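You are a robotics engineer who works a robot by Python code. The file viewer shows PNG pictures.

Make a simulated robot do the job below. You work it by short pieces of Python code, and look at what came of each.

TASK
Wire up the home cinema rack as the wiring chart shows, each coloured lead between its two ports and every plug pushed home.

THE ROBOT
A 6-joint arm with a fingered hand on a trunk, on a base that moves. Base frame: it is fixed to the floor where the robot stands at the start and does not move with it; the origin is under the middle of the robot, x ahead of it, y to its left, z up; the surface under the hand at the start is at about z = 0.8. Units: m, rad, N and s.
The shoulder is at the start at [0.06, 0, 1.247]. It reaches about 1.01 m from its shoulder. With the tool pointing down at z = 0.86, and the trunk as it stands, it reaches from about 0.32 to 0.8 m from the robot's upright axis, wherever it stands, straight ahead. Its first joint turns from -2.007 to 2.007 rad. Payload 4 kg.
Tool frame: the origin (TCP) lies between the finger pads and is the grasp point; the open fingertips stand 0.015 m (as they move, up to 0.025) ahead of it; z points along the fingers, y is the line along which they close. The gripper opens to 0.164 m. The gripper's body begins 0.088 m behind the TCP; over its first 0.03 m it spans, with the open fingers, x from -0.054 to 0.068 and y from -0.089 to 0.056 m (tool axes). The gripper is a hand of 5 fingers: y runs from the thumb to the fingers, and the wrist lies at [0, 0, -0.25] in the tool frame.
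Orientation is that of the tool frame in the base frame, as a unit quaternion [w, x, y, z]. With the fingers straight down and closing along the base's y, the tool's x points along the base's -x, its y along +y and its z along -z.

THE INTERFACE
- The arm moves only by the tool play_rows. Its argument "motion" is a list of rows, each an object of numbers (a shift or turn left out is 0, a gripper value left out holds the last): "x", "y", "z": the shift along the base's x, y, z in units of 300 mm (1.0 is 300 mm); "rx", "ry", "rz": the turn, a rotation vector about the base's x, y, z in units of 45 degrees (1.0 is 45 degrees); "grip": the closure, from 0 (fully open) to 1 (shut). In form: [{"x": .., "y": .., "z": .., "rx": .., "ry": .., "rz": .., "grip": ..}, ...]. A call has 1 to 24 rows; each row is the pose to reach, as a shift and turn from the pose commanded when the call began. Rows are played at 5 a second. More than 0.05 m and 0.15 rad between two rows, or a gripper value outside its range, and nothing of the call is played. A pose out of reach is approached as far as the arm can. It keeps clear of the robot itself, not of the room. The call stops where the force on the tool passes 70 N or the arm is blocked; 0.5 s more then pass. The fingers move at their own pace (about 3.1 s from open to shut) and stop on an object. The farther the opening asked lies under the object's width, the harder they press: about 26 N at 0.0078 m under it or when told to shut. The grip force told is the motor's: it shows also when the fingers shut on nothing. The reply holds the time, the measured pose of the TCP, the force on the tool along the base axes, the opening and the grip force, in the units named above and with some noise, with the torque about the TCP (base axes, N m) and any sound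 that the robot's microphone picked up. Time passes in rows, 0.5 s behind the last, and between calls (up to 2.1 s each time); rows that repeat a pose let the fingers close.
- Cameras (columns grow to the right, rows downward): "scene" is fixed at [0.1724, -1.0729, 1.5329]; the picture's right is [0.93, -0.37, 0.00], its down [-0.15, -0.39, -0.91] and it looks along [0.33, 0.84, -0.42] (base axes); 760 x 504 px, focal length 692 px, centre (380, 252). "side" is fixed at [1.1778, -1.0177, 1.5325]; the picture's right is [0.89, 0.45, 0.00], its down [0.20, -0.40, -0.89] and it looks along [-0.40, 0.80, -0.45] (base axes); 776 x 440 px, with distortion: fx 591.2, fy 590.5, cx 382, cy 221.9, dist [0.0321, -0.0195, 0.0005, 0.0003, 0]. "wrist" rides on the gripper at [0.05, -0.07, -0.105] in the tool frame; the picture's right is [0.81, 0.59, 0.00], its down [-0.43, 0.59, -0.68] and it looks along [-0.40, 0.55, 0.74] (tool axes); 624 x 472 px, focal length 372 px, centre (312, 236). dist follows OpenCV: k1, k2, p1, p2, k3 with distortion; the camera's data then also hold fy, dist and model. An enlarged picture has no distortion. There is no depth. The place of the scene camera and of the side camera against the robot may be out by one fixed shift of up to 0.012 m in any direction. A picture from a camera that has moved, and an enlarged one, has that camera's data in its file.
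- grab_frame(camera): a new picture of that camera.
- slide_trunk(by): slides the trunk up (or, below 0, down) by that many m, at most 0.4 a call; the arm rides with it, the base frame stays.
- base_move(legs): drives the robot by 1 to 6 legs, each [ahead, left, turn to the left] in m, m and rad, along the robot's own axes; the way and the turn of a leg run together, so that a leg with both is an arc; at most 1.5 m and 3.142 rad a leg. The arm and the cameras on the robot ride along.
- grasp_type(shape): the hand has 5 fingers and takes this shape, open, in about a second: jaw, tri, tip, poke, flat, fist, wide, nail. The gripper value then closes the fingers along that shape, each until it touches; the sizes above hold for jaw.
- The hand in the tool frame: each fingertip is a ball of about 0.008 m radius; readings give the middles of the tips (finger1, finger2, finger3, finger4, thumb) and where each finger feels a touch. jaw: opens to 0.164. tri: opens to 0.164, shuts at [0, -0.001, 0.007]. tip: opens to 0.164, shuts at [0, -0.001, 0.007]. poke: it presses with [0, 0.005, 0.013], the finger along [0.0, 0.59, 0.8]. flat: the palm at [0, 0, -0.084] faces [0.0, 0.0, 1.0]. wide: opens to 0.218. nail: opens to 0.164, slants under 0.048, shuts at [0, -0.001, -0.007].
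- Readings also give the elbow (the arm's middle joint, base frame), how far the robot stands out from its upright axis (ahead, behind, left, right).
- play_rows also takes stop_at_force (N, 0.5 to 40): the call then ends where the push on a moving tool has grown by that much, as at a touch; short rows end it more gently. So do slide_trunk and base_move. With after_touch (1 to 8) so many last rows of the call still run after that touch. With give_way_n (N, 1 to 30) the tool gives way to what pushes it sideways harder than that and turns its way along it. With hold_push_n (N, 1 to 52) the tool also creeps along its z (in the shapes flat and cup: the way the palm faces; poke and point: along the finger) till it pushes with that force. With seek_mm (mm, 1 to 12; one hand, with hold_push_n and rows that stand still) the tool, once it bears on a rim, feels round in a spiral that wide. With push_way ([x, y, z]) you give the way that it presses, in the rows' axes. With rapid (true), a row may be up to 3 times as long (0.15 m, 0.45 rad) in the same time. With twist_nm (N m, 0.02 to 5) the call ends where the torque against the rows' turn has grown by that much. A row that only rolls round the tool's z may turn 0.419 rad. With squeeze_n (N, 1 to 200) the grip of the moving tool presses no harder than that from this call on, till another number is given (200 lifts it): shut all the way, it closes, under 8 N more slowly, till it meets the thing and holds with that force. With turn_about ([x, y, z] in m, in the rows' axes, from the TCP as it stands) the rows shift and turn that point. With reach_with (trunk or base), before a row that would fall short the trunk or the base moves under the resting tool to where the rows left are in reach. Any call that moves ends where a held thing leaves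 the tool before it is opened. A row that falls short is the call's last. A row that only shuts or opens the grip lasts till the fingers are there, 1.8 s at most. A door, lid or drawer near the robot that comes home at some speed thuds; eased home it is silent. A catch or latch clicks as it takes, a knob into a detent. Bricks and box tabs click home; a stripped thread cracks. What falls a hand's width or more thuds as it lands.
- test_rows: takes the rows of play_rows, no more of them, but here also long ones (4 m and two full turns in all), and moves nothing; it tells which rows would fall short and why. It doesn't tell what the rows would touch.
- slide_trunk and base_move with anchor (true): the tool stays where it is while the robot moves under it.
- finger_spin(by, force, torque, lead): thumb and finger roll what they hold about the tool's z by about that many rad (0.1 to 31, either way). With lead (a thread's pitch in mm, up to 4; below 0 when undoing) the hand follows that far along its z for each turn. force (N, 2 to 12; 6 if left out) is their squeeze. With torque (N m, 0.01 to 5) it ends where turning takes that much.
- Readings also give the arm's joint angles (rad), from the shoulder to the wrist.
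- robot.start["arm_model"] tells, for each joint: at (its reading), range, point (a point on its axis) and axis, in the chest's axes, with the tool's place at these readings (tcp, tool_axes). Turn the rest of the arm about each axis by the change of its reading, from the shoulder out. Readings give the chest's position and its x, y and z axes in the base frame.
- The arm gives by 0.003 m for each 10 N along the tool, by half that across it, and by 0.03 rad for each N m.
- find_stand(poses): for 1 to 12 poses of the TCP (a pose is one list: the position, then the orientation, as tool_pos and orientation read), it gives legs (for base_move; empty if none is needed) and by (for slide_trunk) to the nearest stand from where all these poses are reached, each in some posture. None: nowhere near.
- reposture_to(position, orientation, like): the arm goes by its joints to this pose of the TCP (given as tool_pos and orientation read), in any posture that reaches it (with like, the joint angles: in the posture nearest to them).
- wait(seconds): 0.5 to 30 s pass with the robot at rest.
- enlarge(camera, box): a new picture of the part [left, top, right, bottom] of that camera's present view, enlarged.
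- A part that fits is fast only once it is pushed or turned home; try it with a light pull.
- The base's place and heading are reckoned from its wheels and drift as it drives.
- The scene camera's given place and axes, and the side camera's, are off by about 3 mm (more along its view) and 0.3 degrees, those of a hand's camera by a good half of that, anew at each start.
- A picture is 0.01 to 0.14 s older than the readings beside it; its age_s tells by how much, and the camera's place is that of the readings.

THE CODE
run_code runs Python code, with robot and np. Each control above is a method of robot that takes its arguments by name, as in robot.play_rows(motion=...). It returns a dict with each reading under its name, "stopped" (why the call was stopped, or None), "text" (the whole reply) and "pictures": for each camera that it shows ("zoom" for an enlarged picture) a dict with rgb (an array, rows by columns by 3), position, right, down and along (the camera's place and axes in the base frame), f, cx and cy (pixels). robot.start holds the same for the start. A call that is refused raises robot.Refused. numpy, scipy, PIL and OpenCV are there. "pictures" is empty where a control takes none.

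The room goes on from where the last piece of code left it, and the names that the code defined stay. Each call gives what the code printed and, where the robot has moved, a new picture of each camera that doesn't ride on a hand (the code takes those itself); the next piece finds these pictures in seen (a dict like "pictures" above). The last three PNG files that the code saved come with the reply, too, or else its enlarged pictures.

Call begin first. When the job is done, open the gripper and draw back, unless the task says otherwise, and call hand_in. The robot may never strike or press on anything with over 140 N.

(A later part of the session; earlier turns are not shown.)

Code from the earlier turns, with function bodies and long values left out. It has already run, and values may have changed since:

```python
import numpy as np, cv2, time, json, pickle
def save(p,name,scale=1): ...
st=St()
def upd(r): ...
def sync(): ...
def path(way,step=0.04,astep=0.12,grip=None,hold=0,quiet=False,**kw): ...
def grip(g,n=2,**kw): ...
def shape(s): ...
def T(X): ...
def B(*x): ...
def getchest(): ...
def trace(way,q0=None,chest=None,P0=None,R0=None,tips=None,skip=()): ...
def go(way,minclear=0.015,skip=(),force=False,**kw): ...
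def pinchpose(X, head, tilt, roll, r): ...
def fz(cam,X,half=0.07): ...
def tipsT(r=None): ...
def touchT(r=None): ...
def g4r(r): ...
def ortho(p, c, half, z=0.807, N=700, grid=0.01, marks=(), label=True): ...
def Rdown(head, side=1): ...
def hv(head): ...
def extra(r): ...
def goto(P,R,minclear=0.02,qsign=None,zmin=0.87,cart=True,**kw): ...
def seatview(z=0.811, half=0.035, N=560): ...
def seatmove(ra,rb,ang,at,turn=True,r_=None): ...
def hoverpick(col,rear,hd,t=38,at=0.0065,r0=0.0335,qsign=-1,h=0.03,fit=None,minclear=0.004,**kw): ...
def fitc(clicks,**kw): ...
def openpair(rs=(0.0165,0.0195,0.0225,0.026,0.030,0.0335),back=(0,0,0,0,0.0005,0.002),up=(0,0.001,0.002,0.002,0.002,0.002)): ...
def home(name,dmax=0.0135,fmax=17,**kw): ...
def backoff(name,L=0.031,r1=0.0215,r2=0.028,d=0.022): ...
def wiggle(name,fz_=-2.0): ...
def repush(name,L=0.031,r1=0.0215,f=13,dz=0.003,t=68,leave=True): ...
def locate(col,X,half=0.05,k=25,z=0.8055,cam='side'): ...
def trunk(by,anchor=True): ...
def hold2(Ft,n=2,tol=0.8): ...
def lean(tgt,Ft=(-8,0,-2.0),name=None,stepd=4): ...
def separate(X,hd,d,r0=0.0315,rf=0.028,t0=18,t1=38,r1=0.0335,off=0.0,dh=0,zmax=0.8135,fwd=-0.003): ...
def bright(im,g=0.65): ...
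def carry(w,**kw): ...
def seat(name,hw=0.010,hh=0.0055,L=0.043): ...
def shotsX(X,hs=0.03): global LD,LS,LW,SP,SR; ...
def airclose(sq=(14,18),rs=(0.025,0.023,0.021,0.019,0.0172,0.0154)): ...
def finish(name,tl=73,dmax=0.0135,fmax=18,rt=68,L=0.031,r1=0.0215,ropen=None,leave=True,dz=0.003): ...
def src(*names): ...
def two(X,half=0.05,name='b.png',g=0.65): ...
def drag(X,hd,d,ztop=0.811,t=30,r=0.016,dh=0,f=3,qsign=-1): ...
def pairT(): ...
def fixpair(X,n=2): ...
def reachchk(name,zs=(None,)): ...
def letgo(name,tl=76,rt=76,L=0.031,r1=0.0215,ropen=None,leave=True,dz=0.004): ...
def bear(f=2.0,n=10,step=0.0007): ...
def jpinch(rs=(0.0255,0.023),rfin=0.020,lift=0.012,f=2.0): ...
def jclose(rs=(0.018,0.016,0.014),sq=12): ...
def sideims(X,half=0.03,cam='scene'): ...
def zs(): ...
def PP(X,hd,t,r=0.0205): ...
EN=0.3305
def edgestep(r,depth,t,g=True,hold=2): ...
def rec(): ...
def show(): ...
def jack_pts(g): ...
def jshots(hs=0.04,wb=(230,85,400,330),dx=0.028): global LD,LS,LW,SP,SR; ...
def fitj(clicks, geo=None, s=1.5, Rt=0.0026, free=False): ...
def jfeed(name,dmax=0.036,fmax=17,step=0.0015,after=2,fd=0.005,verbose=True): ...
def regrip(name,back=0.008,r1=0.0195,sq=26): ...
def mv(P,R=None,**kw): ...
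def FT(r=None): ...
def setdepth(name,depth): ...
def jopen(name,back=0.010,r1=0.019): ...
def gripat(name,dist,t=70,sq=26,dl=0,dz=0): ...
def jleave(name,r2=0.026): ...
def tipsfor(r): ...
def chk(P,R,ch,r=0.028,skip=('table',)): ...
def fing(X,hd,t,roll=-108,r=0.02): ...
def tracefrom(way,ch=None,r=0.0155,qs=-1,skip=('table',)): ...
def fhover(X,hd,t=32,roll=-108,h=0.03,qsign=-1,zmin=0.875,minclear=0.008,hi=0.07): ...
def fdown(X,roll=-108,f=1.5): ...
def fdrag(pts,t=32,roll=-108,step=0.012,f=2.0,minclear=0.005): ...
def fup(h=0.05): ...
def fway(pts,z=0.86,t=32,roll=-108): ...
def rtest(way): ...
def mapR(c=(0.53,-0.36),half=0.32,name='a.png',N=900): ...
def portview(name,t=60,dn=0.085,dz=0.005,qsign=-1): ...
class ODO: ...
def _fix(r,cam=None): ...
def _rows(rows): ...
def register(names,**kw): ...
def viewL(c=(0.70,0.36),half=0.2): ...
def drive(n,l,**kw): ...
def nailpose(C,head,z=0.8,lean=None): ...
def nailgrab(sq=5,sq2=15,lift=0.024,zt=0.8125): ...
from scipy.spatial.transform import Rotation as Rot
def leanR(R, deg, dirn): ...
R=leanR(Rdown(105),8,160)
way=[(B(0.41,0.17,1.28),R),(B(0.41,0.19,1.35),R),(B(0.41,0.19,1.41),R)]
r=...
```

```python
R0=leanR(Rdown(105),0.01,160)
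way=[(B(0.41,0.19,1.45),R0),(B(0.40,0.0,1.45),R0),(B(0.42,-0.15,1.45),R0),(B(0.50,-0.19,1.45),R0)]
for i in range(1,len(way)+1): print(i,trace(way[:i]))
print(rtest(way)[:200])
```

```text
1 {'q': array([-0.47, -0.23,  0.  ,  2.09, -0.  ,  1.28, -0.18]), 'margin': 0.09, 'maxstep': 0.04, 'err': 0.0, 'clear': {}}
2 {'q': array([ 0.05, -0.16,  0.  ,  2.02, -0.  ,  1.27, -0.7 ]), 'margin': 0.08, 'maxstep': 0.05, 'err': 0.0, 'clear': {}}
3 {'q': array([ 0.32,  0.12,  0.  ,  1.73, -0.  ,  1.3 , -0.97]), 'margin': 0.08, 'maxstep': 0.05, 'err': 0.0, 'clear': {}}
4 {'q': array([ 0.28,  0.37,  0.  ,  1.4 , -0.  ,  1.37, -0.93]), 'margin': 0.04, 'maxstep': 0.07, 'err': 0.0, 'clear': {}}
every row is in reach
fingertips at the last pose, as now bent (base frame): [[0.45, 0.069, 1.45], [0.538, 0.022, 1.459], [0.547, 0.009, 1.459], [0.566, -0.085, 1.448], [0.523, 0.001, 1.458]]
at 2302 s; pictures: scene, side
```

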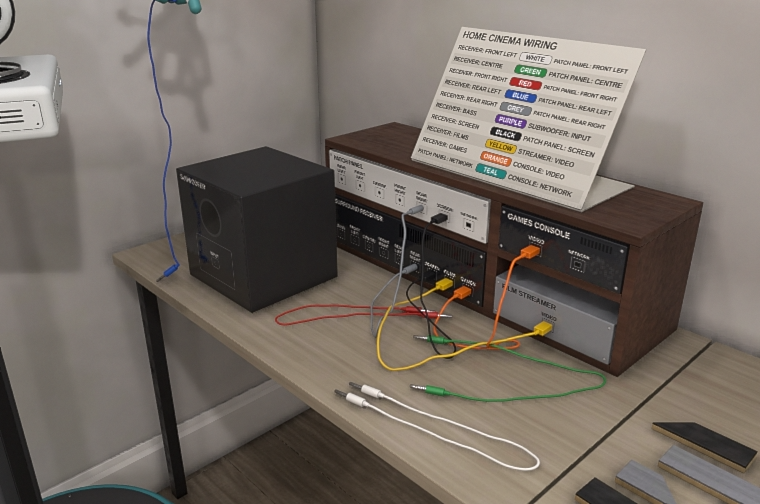

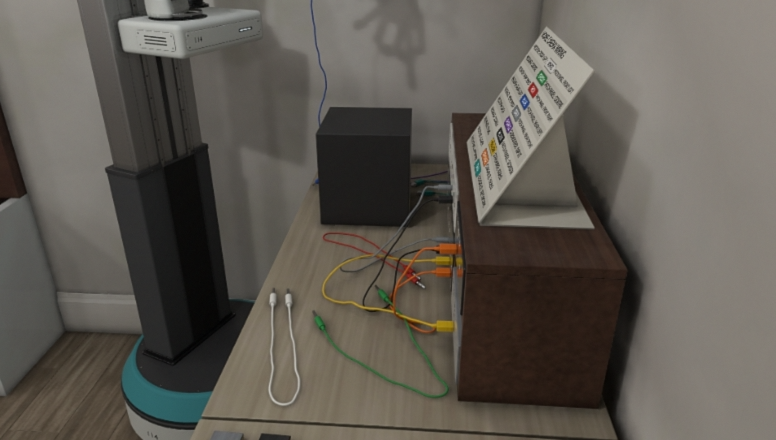

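```python
R1=leanR(Rdown(105),8,-30)
way=[(B(0.40,0.19,1.445),R0),(B(0.385,0.0,1.445),R1),(B(0.41,-0.15,1.445),R1),(B(0.50,-0.22,1.445),R1)]
print(trace(way))
r=path(way,step=0.012,hold=10,quiet=True); print(T(st.P).round(3),FT().round(1),list(touchT()),r['stopped'],extra(r))
mapR((0.53,-0.25),0.3)
```

```text
{'q': array([ 0.33,  0.33,  0.  ,  1.48,  0.03,  1.2 , -0.99]), 'margin': 0.0, 'maxstep': 0.07, 'err': 0.0, 'clear': {}}
[ 0.5   -0.22   1.445] [-0.1 -0.1 -0.5] [2, 3, 5] None []
at 2314 s; pictures: scene, side, a.png
```

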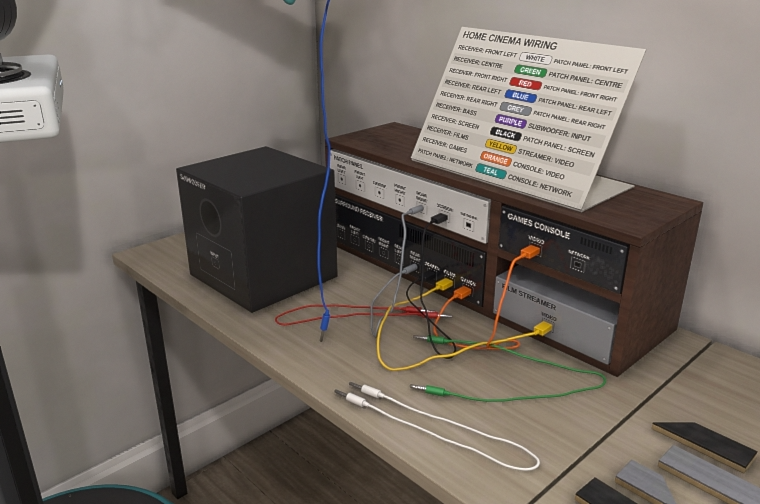

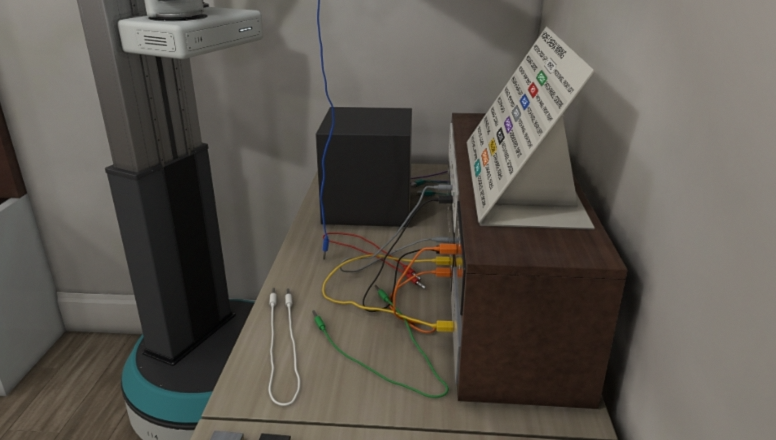

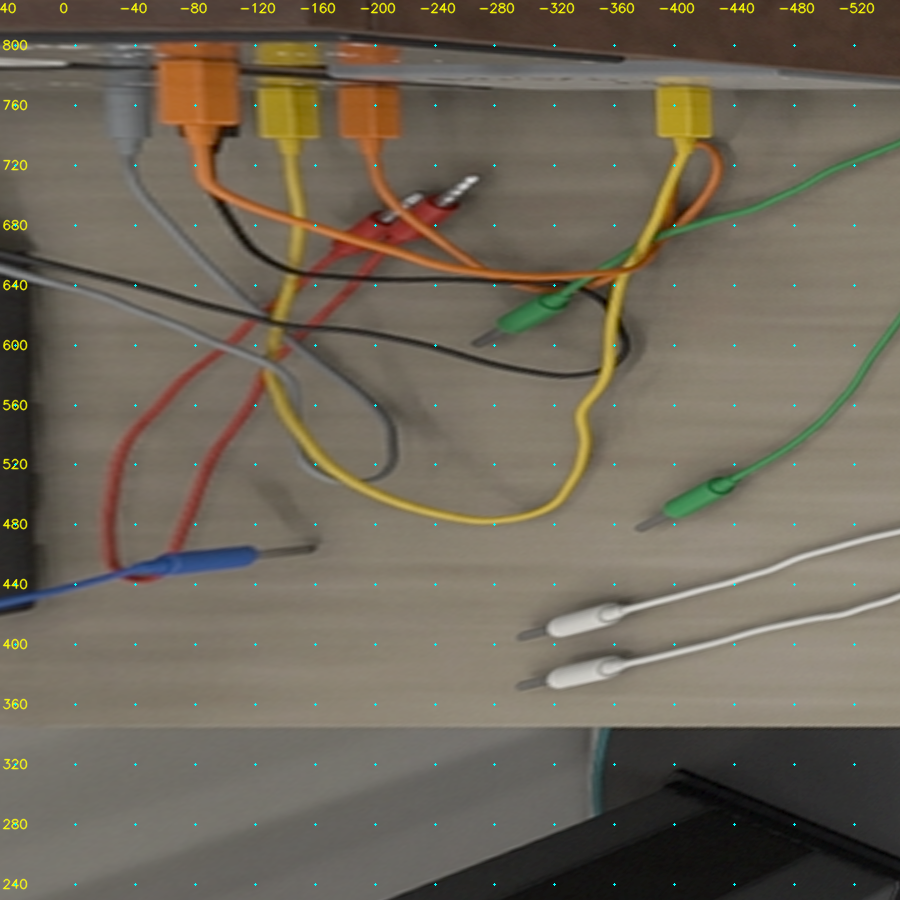

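```python
def layway(pts,ztouch,off=0.04):
    way=[]; s=0; prev=None
    for n,l,head,ln in pts:
        if prev is not None: s+=np.hypot(n-prev[0],l-prev[1])
        prev=(n,l); X=np.array([n,l,0])-hv(head)*off; way.append((B(X[0],X[1],ztouch-s),leanR(Rdown(head),abs(ln)+0.01,-30 if ln>0 else 150)))
    return way
way=layway([(0.55,-0.07,105,8),(0.62,-0.06,105,8),(0.665,-0.04,105,5),(0.66,-0.005,105,0),(0.55,-0.005,105,0),(0.45,-0.02,120,-5)],1.43)
way=[(way[0][0]+[0,0,0.015],way[0][1])]+way
for i in range(1,len(way)+1): print(T(way[i-1][0]).round(3),trace(way[:i]))
```

```text
[ 0.56  -0.109  1.445] {'q': array([ 0.1 ,  0.28,  0.  ,  1.53, -0.01,  1.19, -0.75]), 'margin': 0.22, 'maxstep': 0.04, 'err': 0.0, 'clear': {}}
[ 0.56  -0.109  1.43 ] {'q': array([ 0.1 ,  0.29,  0.  ,  1.56, -0.01,  1.15, -0.75]), 'margin': 0.22, 'maxstep': 0.04, 'err': 0.0, 'clear': {}}
[ 0.63  -0.099  1.359] {'q': array([ 0.03,  0.51,  0.  ,  1.43, -0.02,  1.07, -0.67]), 'margin': 0.22, 'maxstep': 0.05, 'err': 0.0, 'clear': {}}
[ 0.675 -0.079  1.31 ] {'q': array([-0.02,  0.69,  0.  ,  1.26, -0.02,  1.1 , -0.62]), 'margin': 0.22, 'maxstep': 0.05, 'err': 0.0, 'clear': {'chart': (0.046, 'knuckle')}}
[ 0.67  -0.044  1.275] {'q': array([-0.07,  0.74,  0.  ,  1.27, -0.  ,  1.13, -0.58]), 'margin': 0.22, 'maxstep': 0.05, 'err': 0.0, 'clear': {'chart': (0.046, 'knuckle')}}
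[ 0.56  -0.044  1.165] {'q': array([-0.  ,  0.64,  0.  ,  1.75, -0.  ,  0.75, -0.65]), 'margin': 0.22, 'maxstep': 0.07, 'err': 0.0, 'clear': {'chart': (0.046, 'knuckle')}}
[ 0.47  -0.055  1.064] {'q': array([ 0.09,  0.76,  0.  ,  1.91,  0.  ,  0.56, -1.01]), 'margin': 0.22, 'maxstep': 0.07, 'err': 0.0, 'clear': {'sub': (0.018, 'tip'), 'chart': (0.046, 'knuckle')}}
at 2314 s; pictures: none, as the robot has not moved
```

```python
r=path(way[:1],step=0.012,hold=10,quiet=True)
r=path(way[1:],step=0.01,hold=3,quiet=True); print(T(st.P).round(3),FT().round(1),list(touchT()),r['stopped'],extra(r))
mapR((0.53,-0.15),0.25)
```

```text
[ 0.47  -0.055  1.064] [-0.2 -0.1 -0.1] [2, 3, 5] None []
at 2332 s; pictures: scene, side, a.png
```

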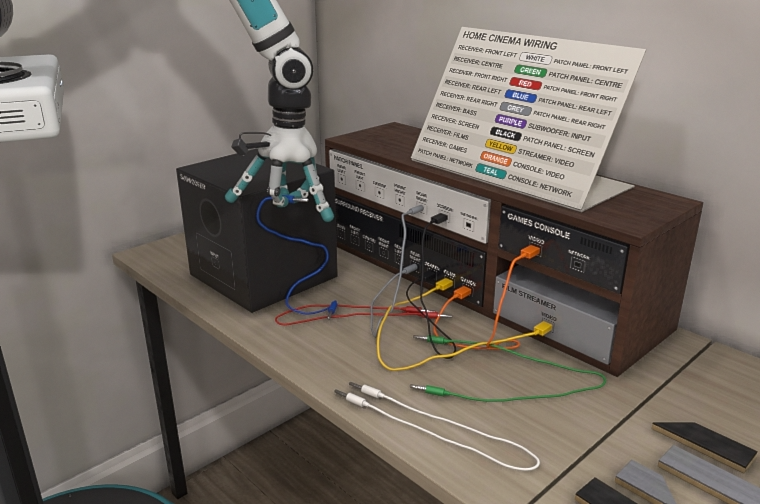

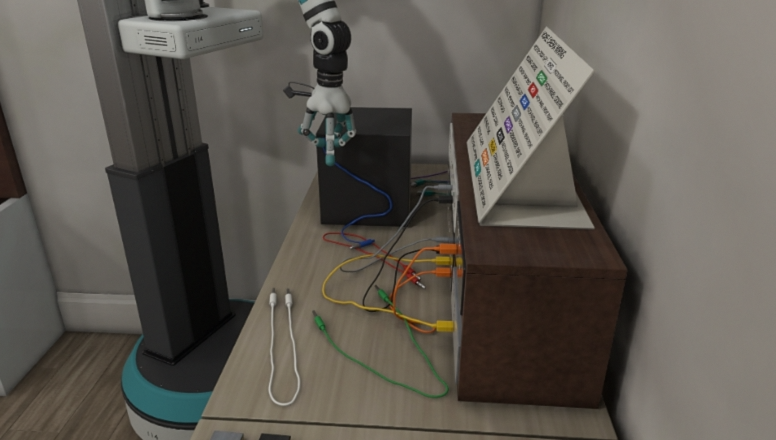

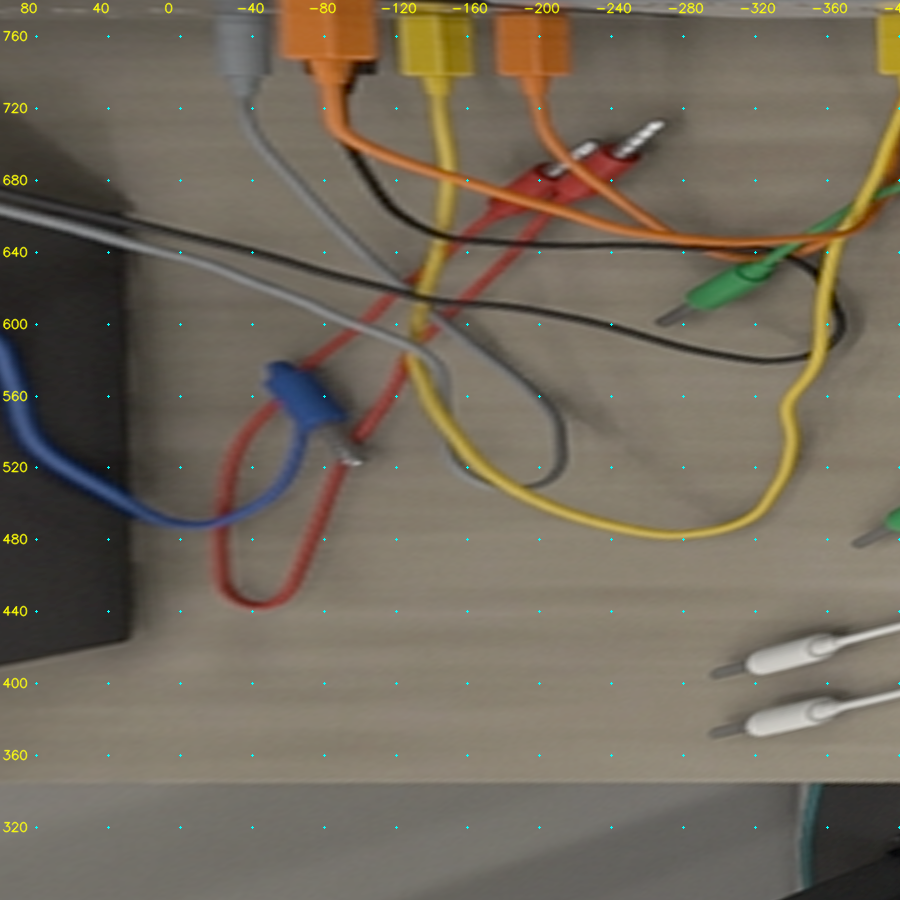

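```python
way=[(B(0.42,-0.12,1.02),leanR(Rdown(130),6,150)),(B(0.42,-0.19,0.92),leanR(Rdown(140),4,150)),(B(0.425,-0.2,0.85),leanR(Rdown(140),0.01,150))]
print(trace(way))
r=path(way,step=0.012,hold=3,quiet=True); print(T(st.P).round(3),FT().round(1),list(touchT()),r['stopped'],extra(r))
two((0.47,-0.1,0.85),0.14)
```

```text
{'q': array([ 0.39,  1.33,  0.  ,  1.49, -0.  ,  0.32, -1.64]), 'margin': 0.65, 'maxstep': 0.06, 'err': 0.0, 'clear': {'table': (0.039, 'tip'), 'sub': (0.041, 'tip')}}
[ 0.425 -0.2    0.85 ] [ 0.5 -0.5 -0.2] [2, 3, 5] None []
at 2338 s; pictures: scene, side, b.png
```

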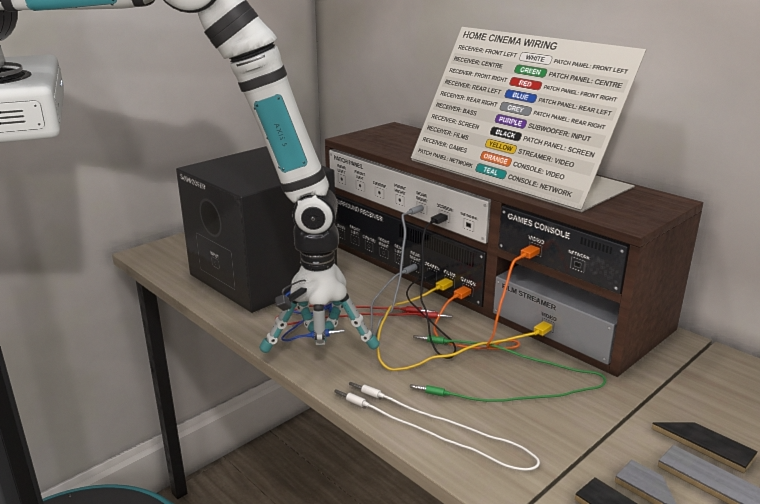

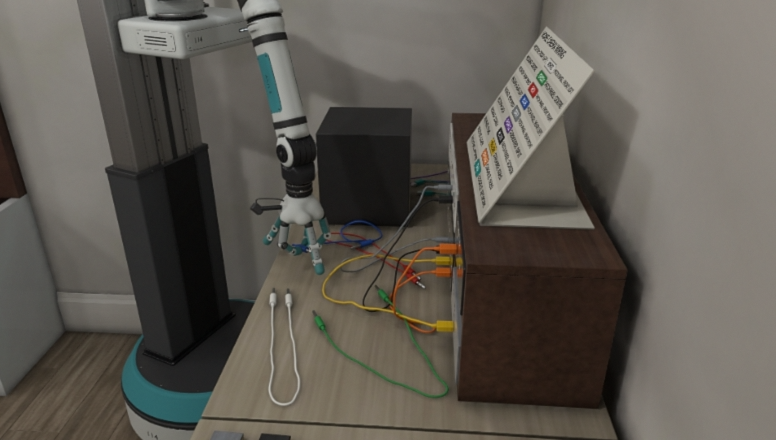

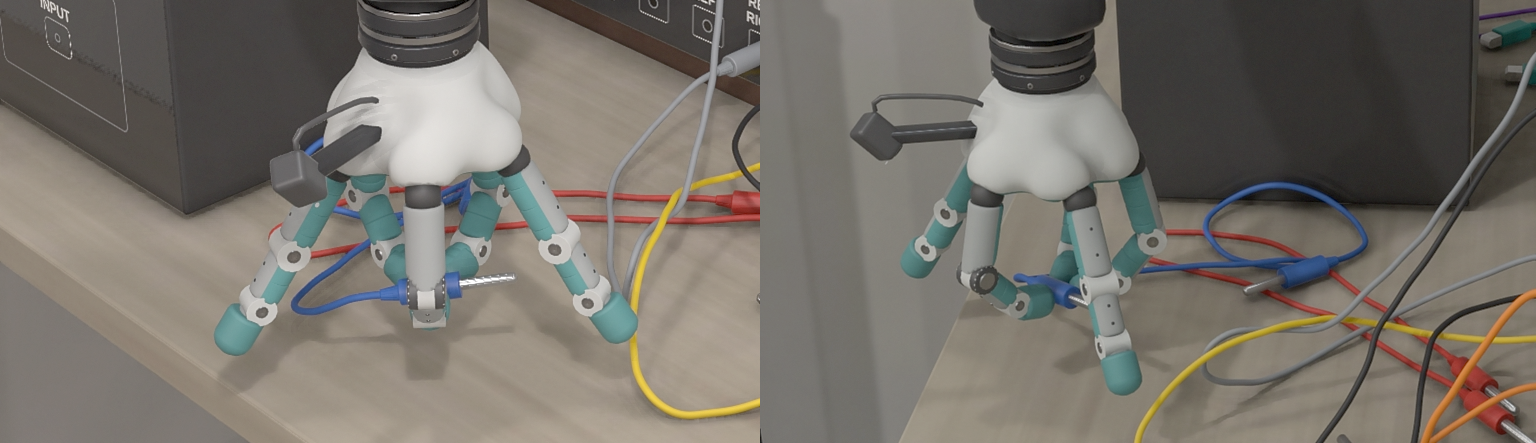

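```python
def nailput(g=0.86,up=0.05):
    z=tipsT()[[1,2,4],2].min(); mv(st.P+[0,0,0.8135-z],step=0.006)
    F=bear(1.5,12,0.001); print('down',F.round(1),tipsT()[:,2].round(4),list(touchT()))
    r=upd(robot.play_rows(motion=[{'grip':g}]*4)); print(r['opening'],list(touchT()),r['stopped']); sync()
    mv(st.P+[0,0,0.02],step=0.004,hold=1); print(list(touchT())); mv(st.P+[0,0,up-0.02],step=0.012)
mv(B(0.412,-0.195,0.84),step=0.008)
nailput(up=0.08)
two((0.42,-0.17,0.81),0.08)
```

```text
down [-1.   1.3  4.8] [0.8043 0.8151 0.815  0.8054 0.8152] [2, 3, 4, 5]
0.0232 [] None
[]
at 2348 s; pictures: scene, side, b.png
```

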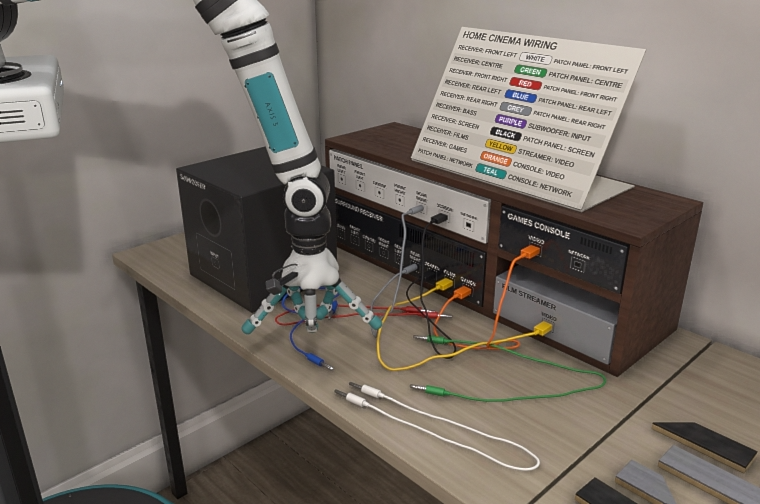

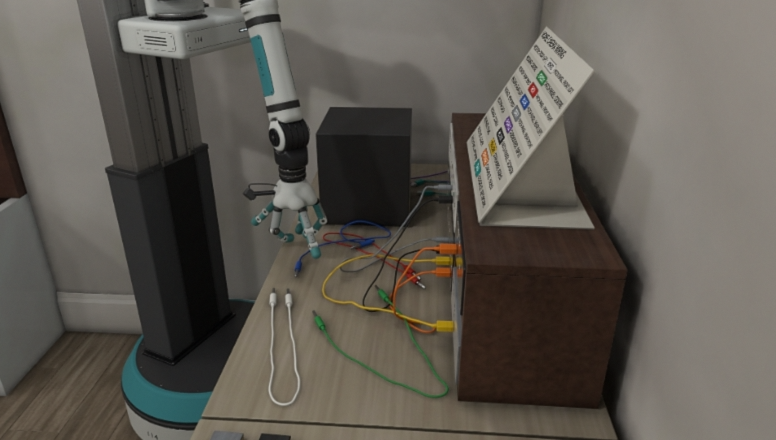

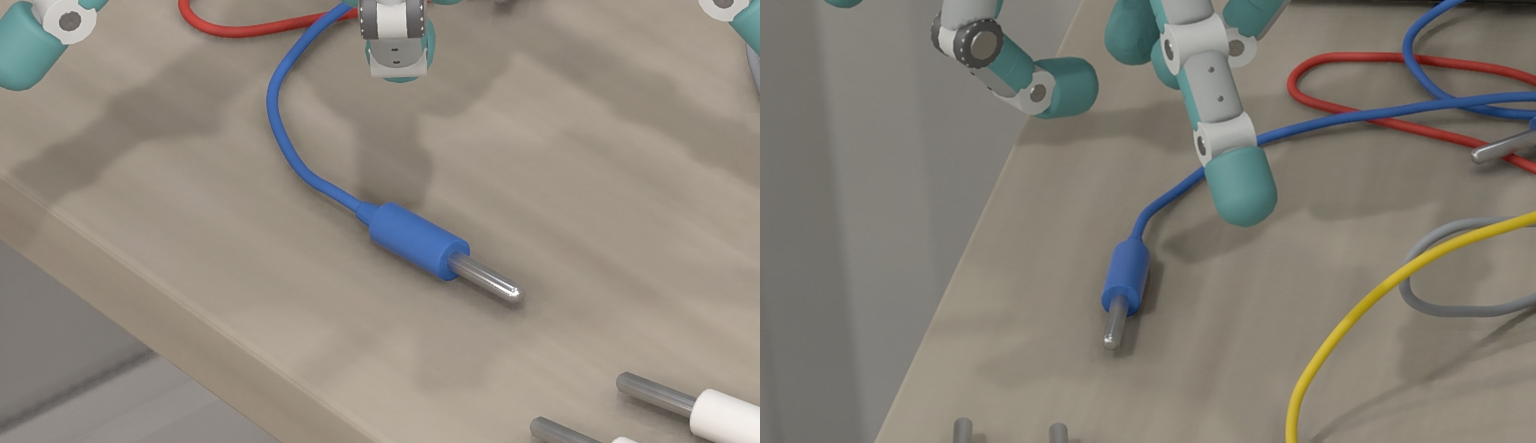

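```python
def both(c,half=0.06,z=0.8068,name='a.png',grid=0.01):
    Sc=fz('scene',B(c[0],c[1],z),half*1.15); Sd=fz('side',B(c[0],c[1],z),half*1.15)
    save(np.hstack([bright(ortho(Sc,c,half,z=z,N=700,grid=grid),0.7),bright(ortho(Sd,c,half,z=z,N=700,grid=grid),0.7)]),name)
mv(st.P+[0,0,0.05]); shape('jaw'); grip(g4r(0.028),2,squeeze_n=200)
both((0.40,-0.19),0.07)
ch=getchest()
for hd in (-85,-75,-65):
    P,R=PP((0.39,-0.19,0.808),hd,39,0.028); print(hd,chk(P,R,ch))
```

```text
-85 (0.024, 'sub:wrist', 0.72, -1)
-75 (0.043, 'sub:wrist', 0.68, -1)
-65 (0.066, 'sub:wrist', 0.64, -1)
at 2353 s; pictures: scene, side, a.png
```

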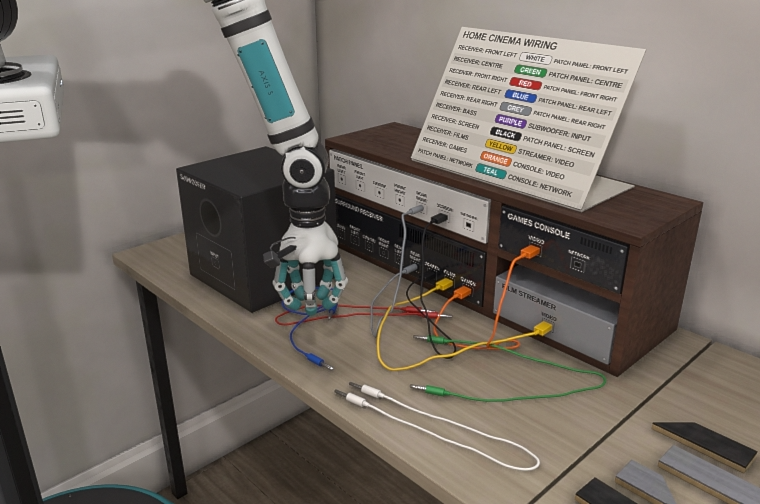

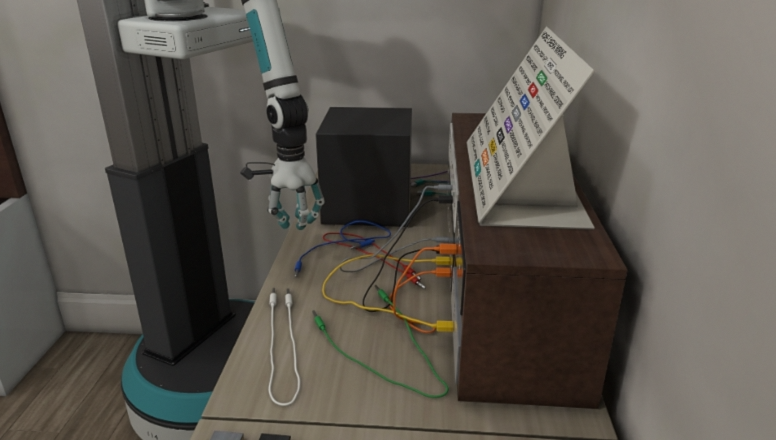

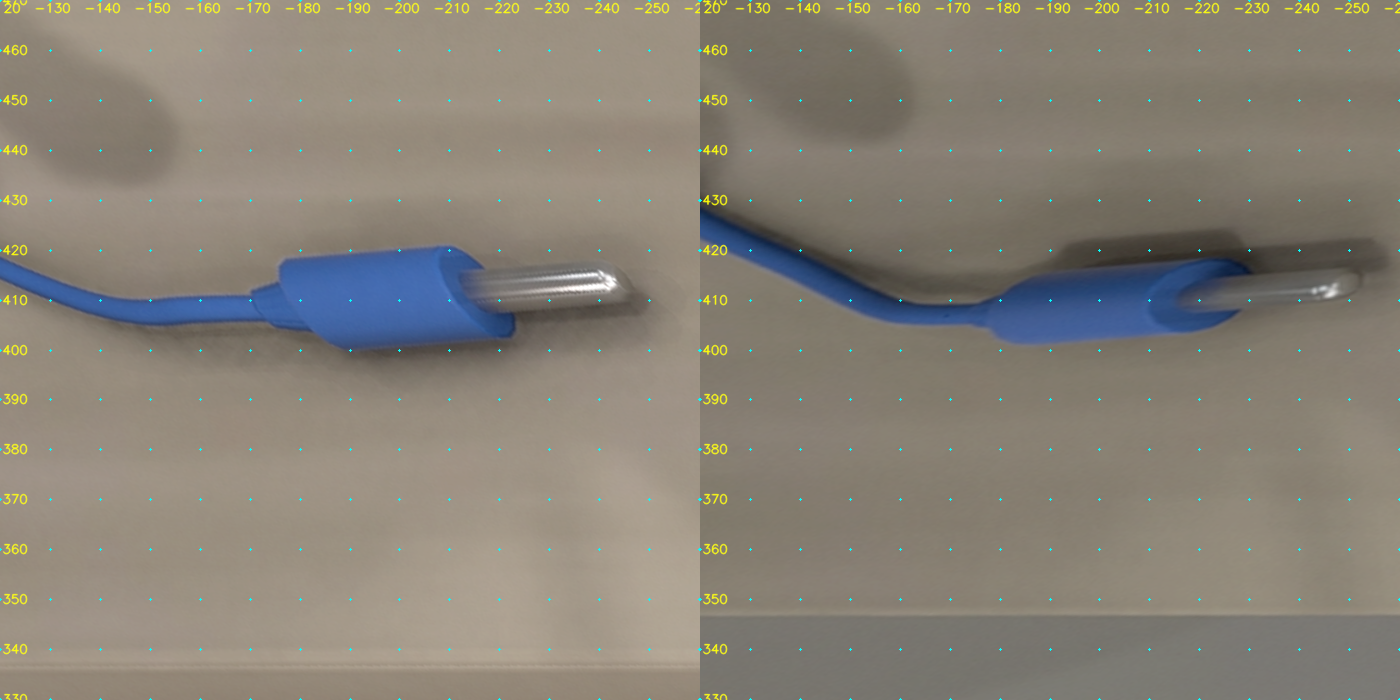

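```python
for hd in (-86,-80,-76):
    P,R=PP((0.4095,-0.19,0.808),hd,39,0.028); print(hd,chk(P,R,getchest()))
hoverpick(None,(0.409,-0.184),-79,t=39,at=0.0065,r0=0.028,h=0.012)
save(bright(seatview(0.8068)),'a.png'); print(pairT(),st.r['joint angles'])
```

```text
-86 (0.015, 'sub:wrist', 0.74, -1)
-80 (0.025, 'sub:wrist', 0.73, -1)
-76 (0.028, 'sub:wrist', 0.71, -1)
Traceback (most recent call last):
  File "code295", line 3, in <module>
    hoverpick(None,(0.409,-0.184),-79,t=39,at=0.0065,r0=0.028,h=0.012)
    ~~~~~~~~~^^^^^^^^^^^^^^^^^^^^^^^^^^^^^^^^^^^^^^^^^^^^^^^^^^^^^^^^^
  File "code138", line 3, in hoverpick
    X=np.array(rear)+hv(hd)*at; P,R=pinchpose(B(X[0],X[1],0.808),hd,t,-72,r0)
      ~~~~~~~~~~~~~~^~~~~~~~~~
ValueError: operands could not be broadcast together with shapes (2,) (3,)
at 2353 s; pictures: none, as the robot has not moved
```

```python
hoverpick(None,(0.409,-0.184,0.8068),-84,t=39,at=0.0065,r0=0.028,h=0.012)
save(bright(seatview(0.8068)),'a.png'); print(pairT(),st.r['joint angles'])
```

```text
> ["out of reach, approached as far as the arm can: row 2 (row 2: the arm can't take that pose from this posture; short by 0.002 m and 0.105 rad)"]
  OFF [-0.013  -0.0078  0.0144] 1.2810436314095925
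Traceback (most recent call last):
  File "code296", line 1, in <module>
    hoverpick(None,(0.409,-0.184,0.8068),-84,t=39,at=0.0065,r0=0.028,h=0.012)
    ~~~~~~~~~^^^^^^^^^^^^^^^^^^^^^^^^^^^^^^^^^^^^^^^^^^^^^^^^^^^^^^^^^^^^^^^^
  File "code138", line 5, in hoverpick
    goto(P+[0,0,0.06],R,qsign=qsign,minclear=max(minclear,0.008),zmin=0.875)
    ~~~~^^^^^^^^^^^^^^^^^^^^^^^^^^^^^^^^^^^^^^^^^^^^^^^^^^^^^^^^^^^^^^^^^^^^
Exception: stopped off
at 2358 s; pictures: scene, side
```

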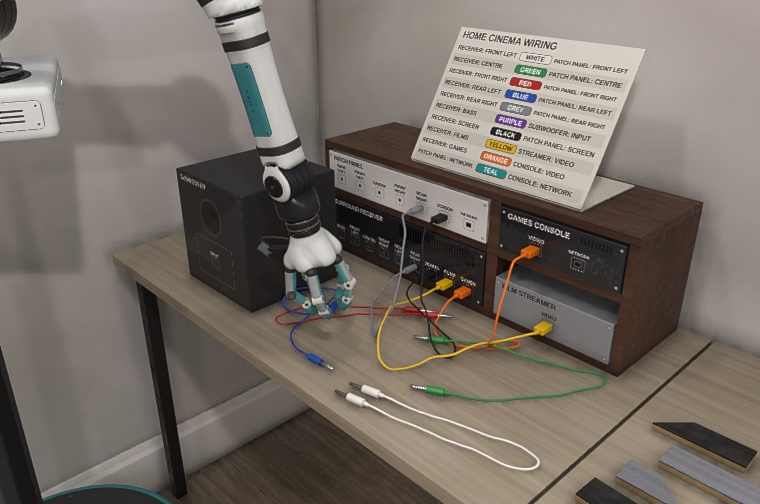

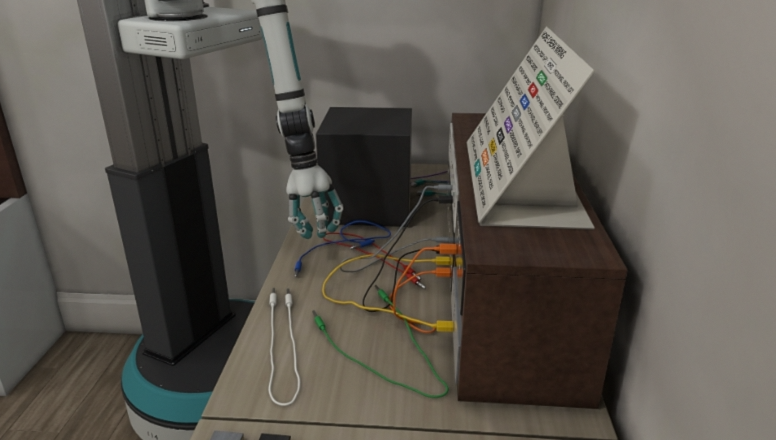

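```python
sync(); print(st.r['joint angles'])
X=np.array((0.409,-0.184,0.8068))+hv(-84)*0.0065; P,R=pinchpose(B(X[0],X[1],0.808),-84,39,-72,0.028)
goto(P+B(-0.01,-0.03,0.08),R,qsign=-1,minclear=0.012,zmin=0.875,cart=False); print(st.r['joint angles'])
go([(P+[0,0,0.04],R),(P+[0,0,0.012],R)],step=0.012,hold=2,minclear=0.004,skip=('table',))
save(bright(seatview(0.8068)),'a.png'); print(pairT(),st.r['joint angles'])
```

```text
[0.323, 1.159, 0.0, 1.745, 0.716, 0.002, -0.922]
[0.241, 1.243, 0.0, 1.847, 0.897, -0.648, 1.815]
[ 0.4087 -0.1897  0.82  ] [0.164, 1.429, 0.0, 1.702, 0.934, -0.675, 1.864]
at 2371 s; pictures: scene, side, a.png
```

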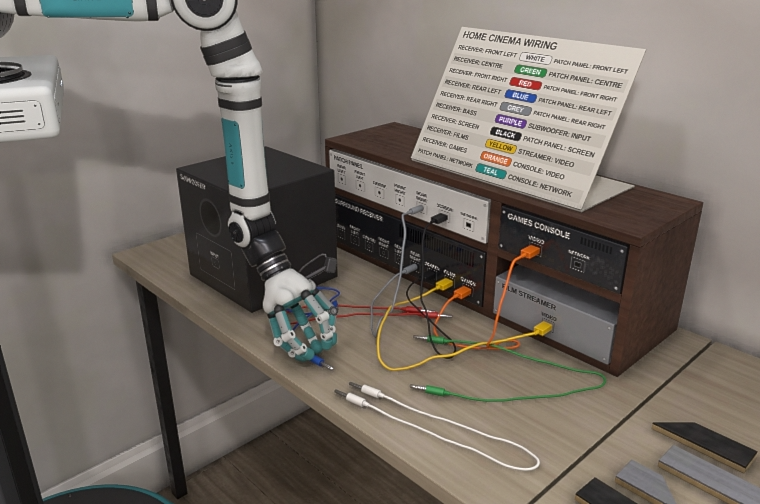

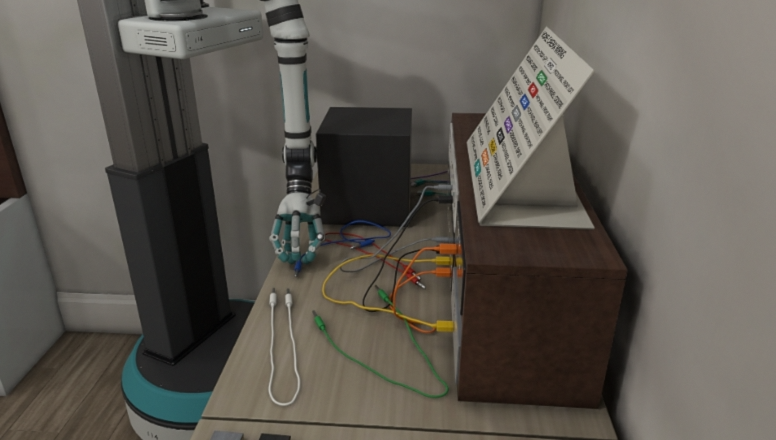

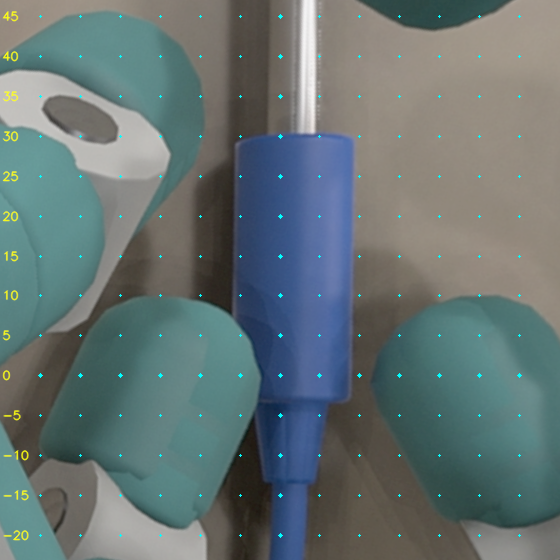

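```python
seatmove(-0.003,-0.0015,-0.7,0.0065)
jpinch(rs=(0.0255,),rfin=0.021,lift=0.008)
save(bright(seatview(0.8148)),'a.png'); two(pairT(),0.06)
EL=-0.17
way=[PP((0.385,-0.19,0.816),-55,39,0.021),PP((0.355,-0.18,0.816),-25,37,0.021),PP((0.3305,EL,0.815),0,35,0.021)]
print(EN,trace(way,skip=('table',))); print(rtest(way)[:200])
```

```text
[-0.1  0.3  4.3] [0.8102 0.8111] {3: [0.3925, -0.1903, 0.8018], 4: [0.4236, -0.1884, 0.8015]}
0.0255 [ 0.  -0.7  4.2] [0.8098 0.8101] {3: [0.3925, -0.1941, 0.8018], 4: [0.4233, -0.1908, 0.8005]}
lift {3: [0.4007, -0.199, 0.8142], 4: [0.4147, -0.1975, 0.8159]} [[20.4, -5.7, 5.5], [12.5, 17.7, 7.1], [-12.2, 17.5, 7.2], [-20.9, -7.7, 6.4], [0.3, -20.6, 6.3]]
0.3305 {'q': array([ 0.78,  1.42,  0.  ,  1.8 , -1.06, -0.65,  1.76]), 'margin': 0.58, 'maxstep': 0.09, 'err': 0.0, 'clear': {'sub': (0.026, 'wrist')}}
every row is in reach
fingertips at the last pose, as now bent (base frame): [[0.398, -0.022, 0.836], [0.395, -0.045, 0.827], [0.375, -0.046, 0.814], [0.364, -0.022, 0.814], [0.379, -0.008, 0.828]]
at 2383 s; pictures: scene, side, a.png, b.png
```

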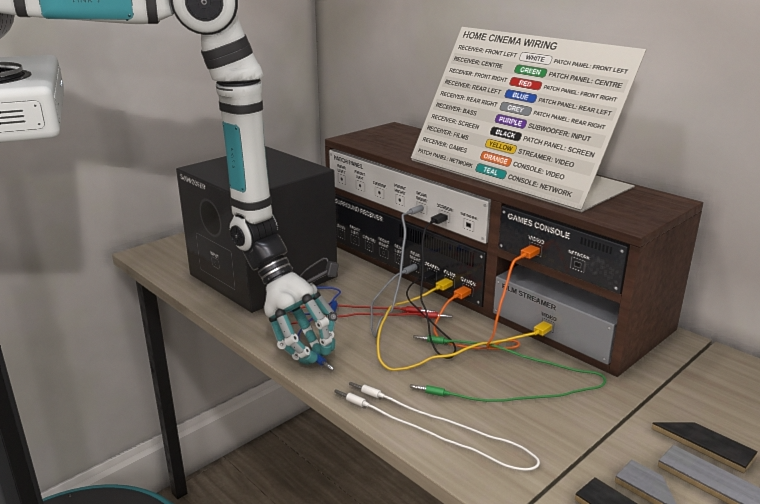

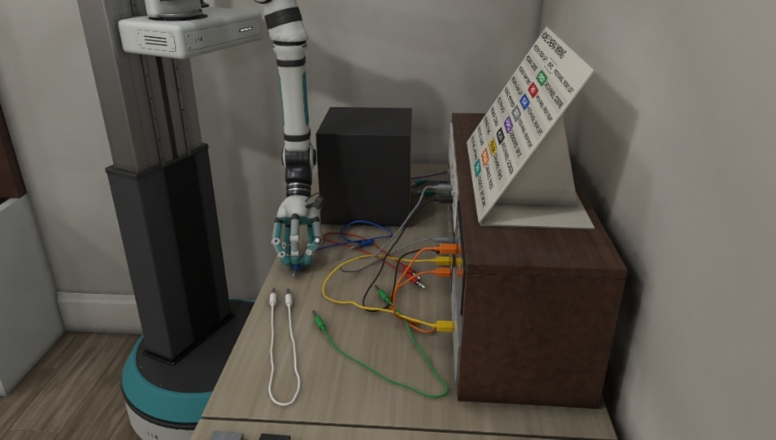

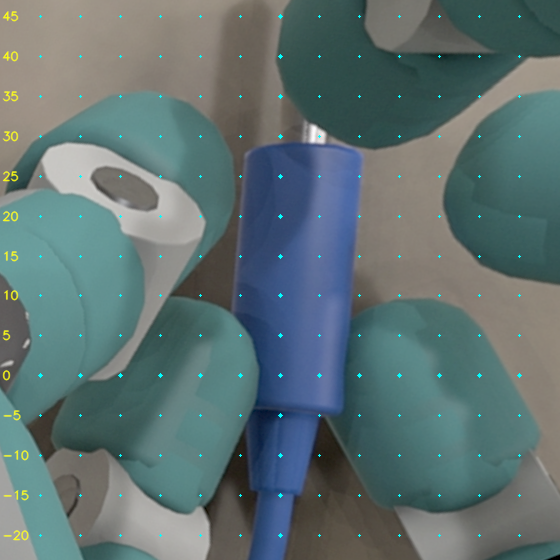

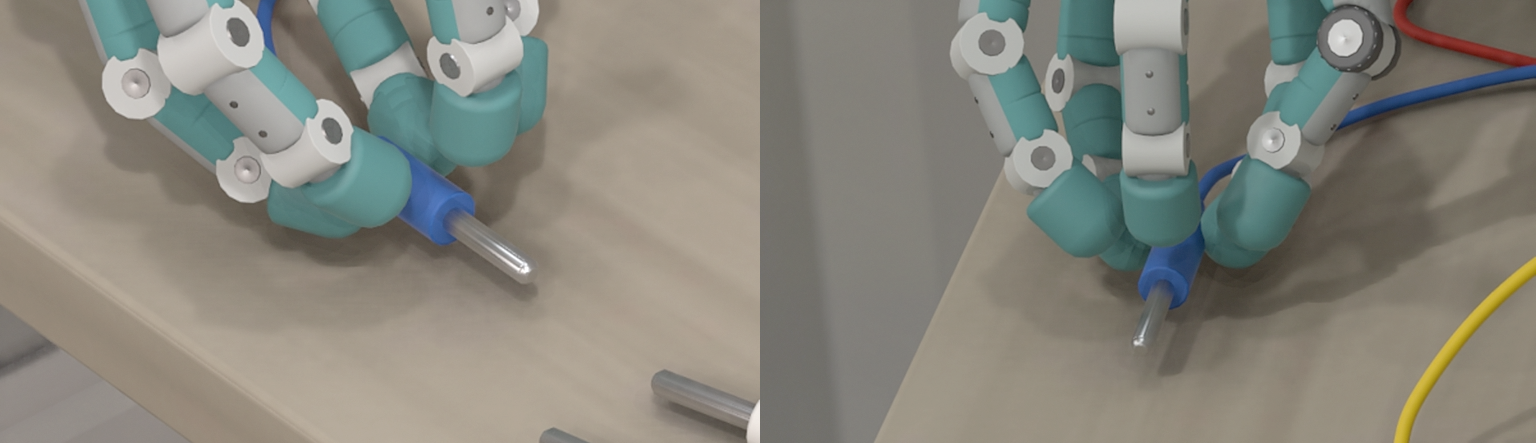

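```python
EL=-0.205
way=[PP((0.385,-0.205,0.816),-55,39,0.021),PP((0.355,-0.207,0.816),-25,37,0.021),PP((0.3305,EL,0.815),0,35,0.021)]
carry(way,minclear=0.004,skip=('table',),step=0.008,hold=1); print(touchT())
Xc=(0.335,EL,0.812); ims=[]; ws=[]; rec(); two(Xc,0.09); save(bright(seatview(0.8148)),'a.png')
```

```text
{3: [0.3281, -0.212, 0.8134], 4: [0.328, -0.1976, 0.8137]}
at 2390 s; pictures: scene, side, b.png, a.png
```

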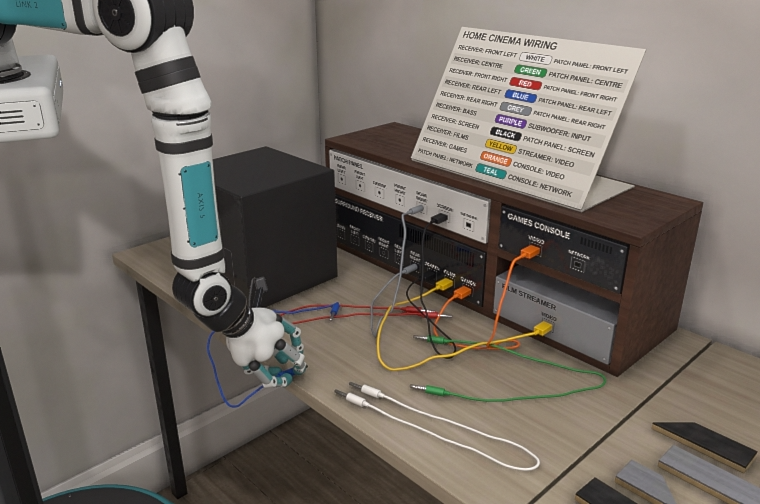

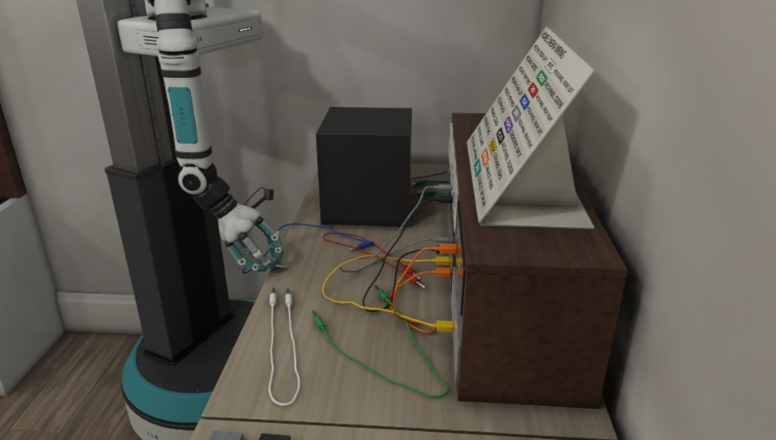

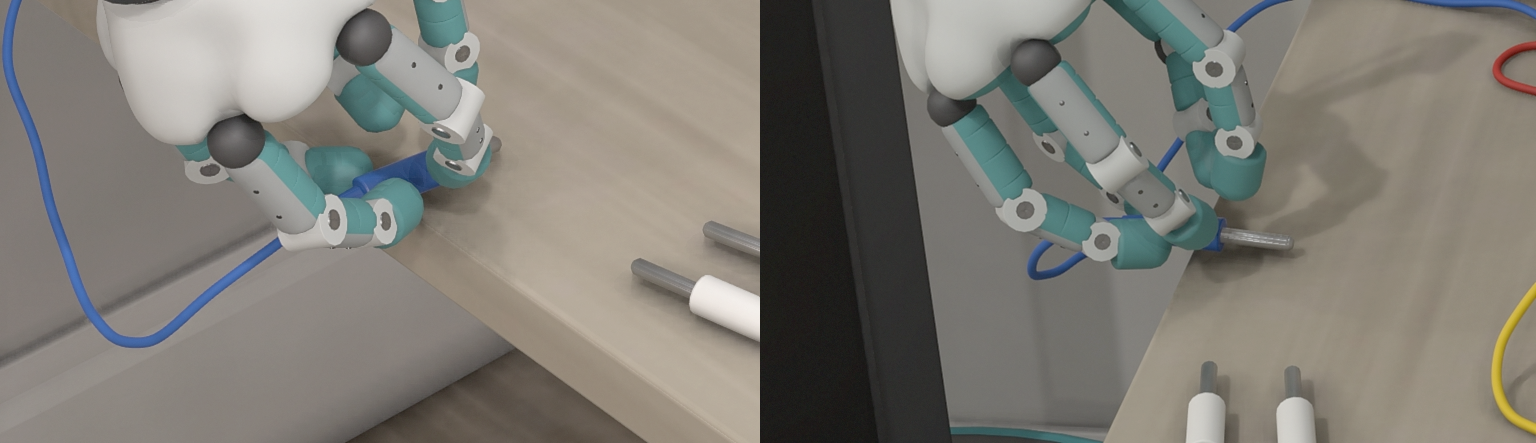

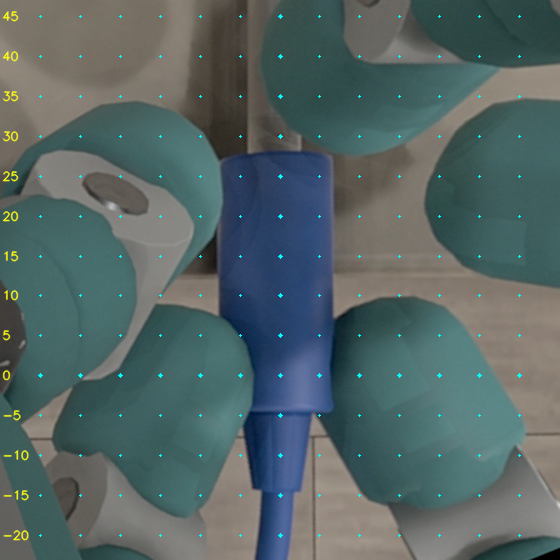

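```python
edgestep(0.021,-0.001,33,g=False); edgestep(0.0232,0.0035,33); edgestep(0.0232,0.0085,33,g=False); rec(); edgestep(0.020,0.0095,35); rec(); edgestep(0.020,0.004,42,g=False); edgestep(0.0178,0.001,47); rec(); show()
```

```text
0.021 -0.001 33 [-0.8 -0.2  1.6] [28.9, 19.5, 7.3, 6.4, 20.3] {3: [0.3313, -0.2109, 0.8075], 4: [0.3291, -0.1975, 0.8053]}
0.0232 0.0035 33 [-0.6  0.3  4.9] [27.0, 17.0, 4.8, 5.1, 17.6] {1: [0.3675, -0.2066, 0.8189], 3: [0.3291, -0.2125, 0.805], 4: [0.3295, -0.1981, 0.8035]}
0.0232 0.0085 33 [ 0.  -0.8  0.1] [20.4, 11.6, -2.4, -1.1, 12.2] {}
0.02 0.0095 35 [0.  0.1 3.1] [17.6, 10.7, -2.3, -1.2, 10.8] {2: [0.3487, -0.2216, 0.8005], 5: [0.3498, -0.1828, 0.8006]}
0.02 0.004 42 [-0.4  0.1 -0.2] [27.0, 18.8, 2.0, 2.7, 16.8] {}
0.0178 0.001 47 [-0.2 -0.9  0.1] [26.8, 18.4, 5.8, 4.5, 17.6] {}
at 2398 s; pictures: scene, side, a.png
```

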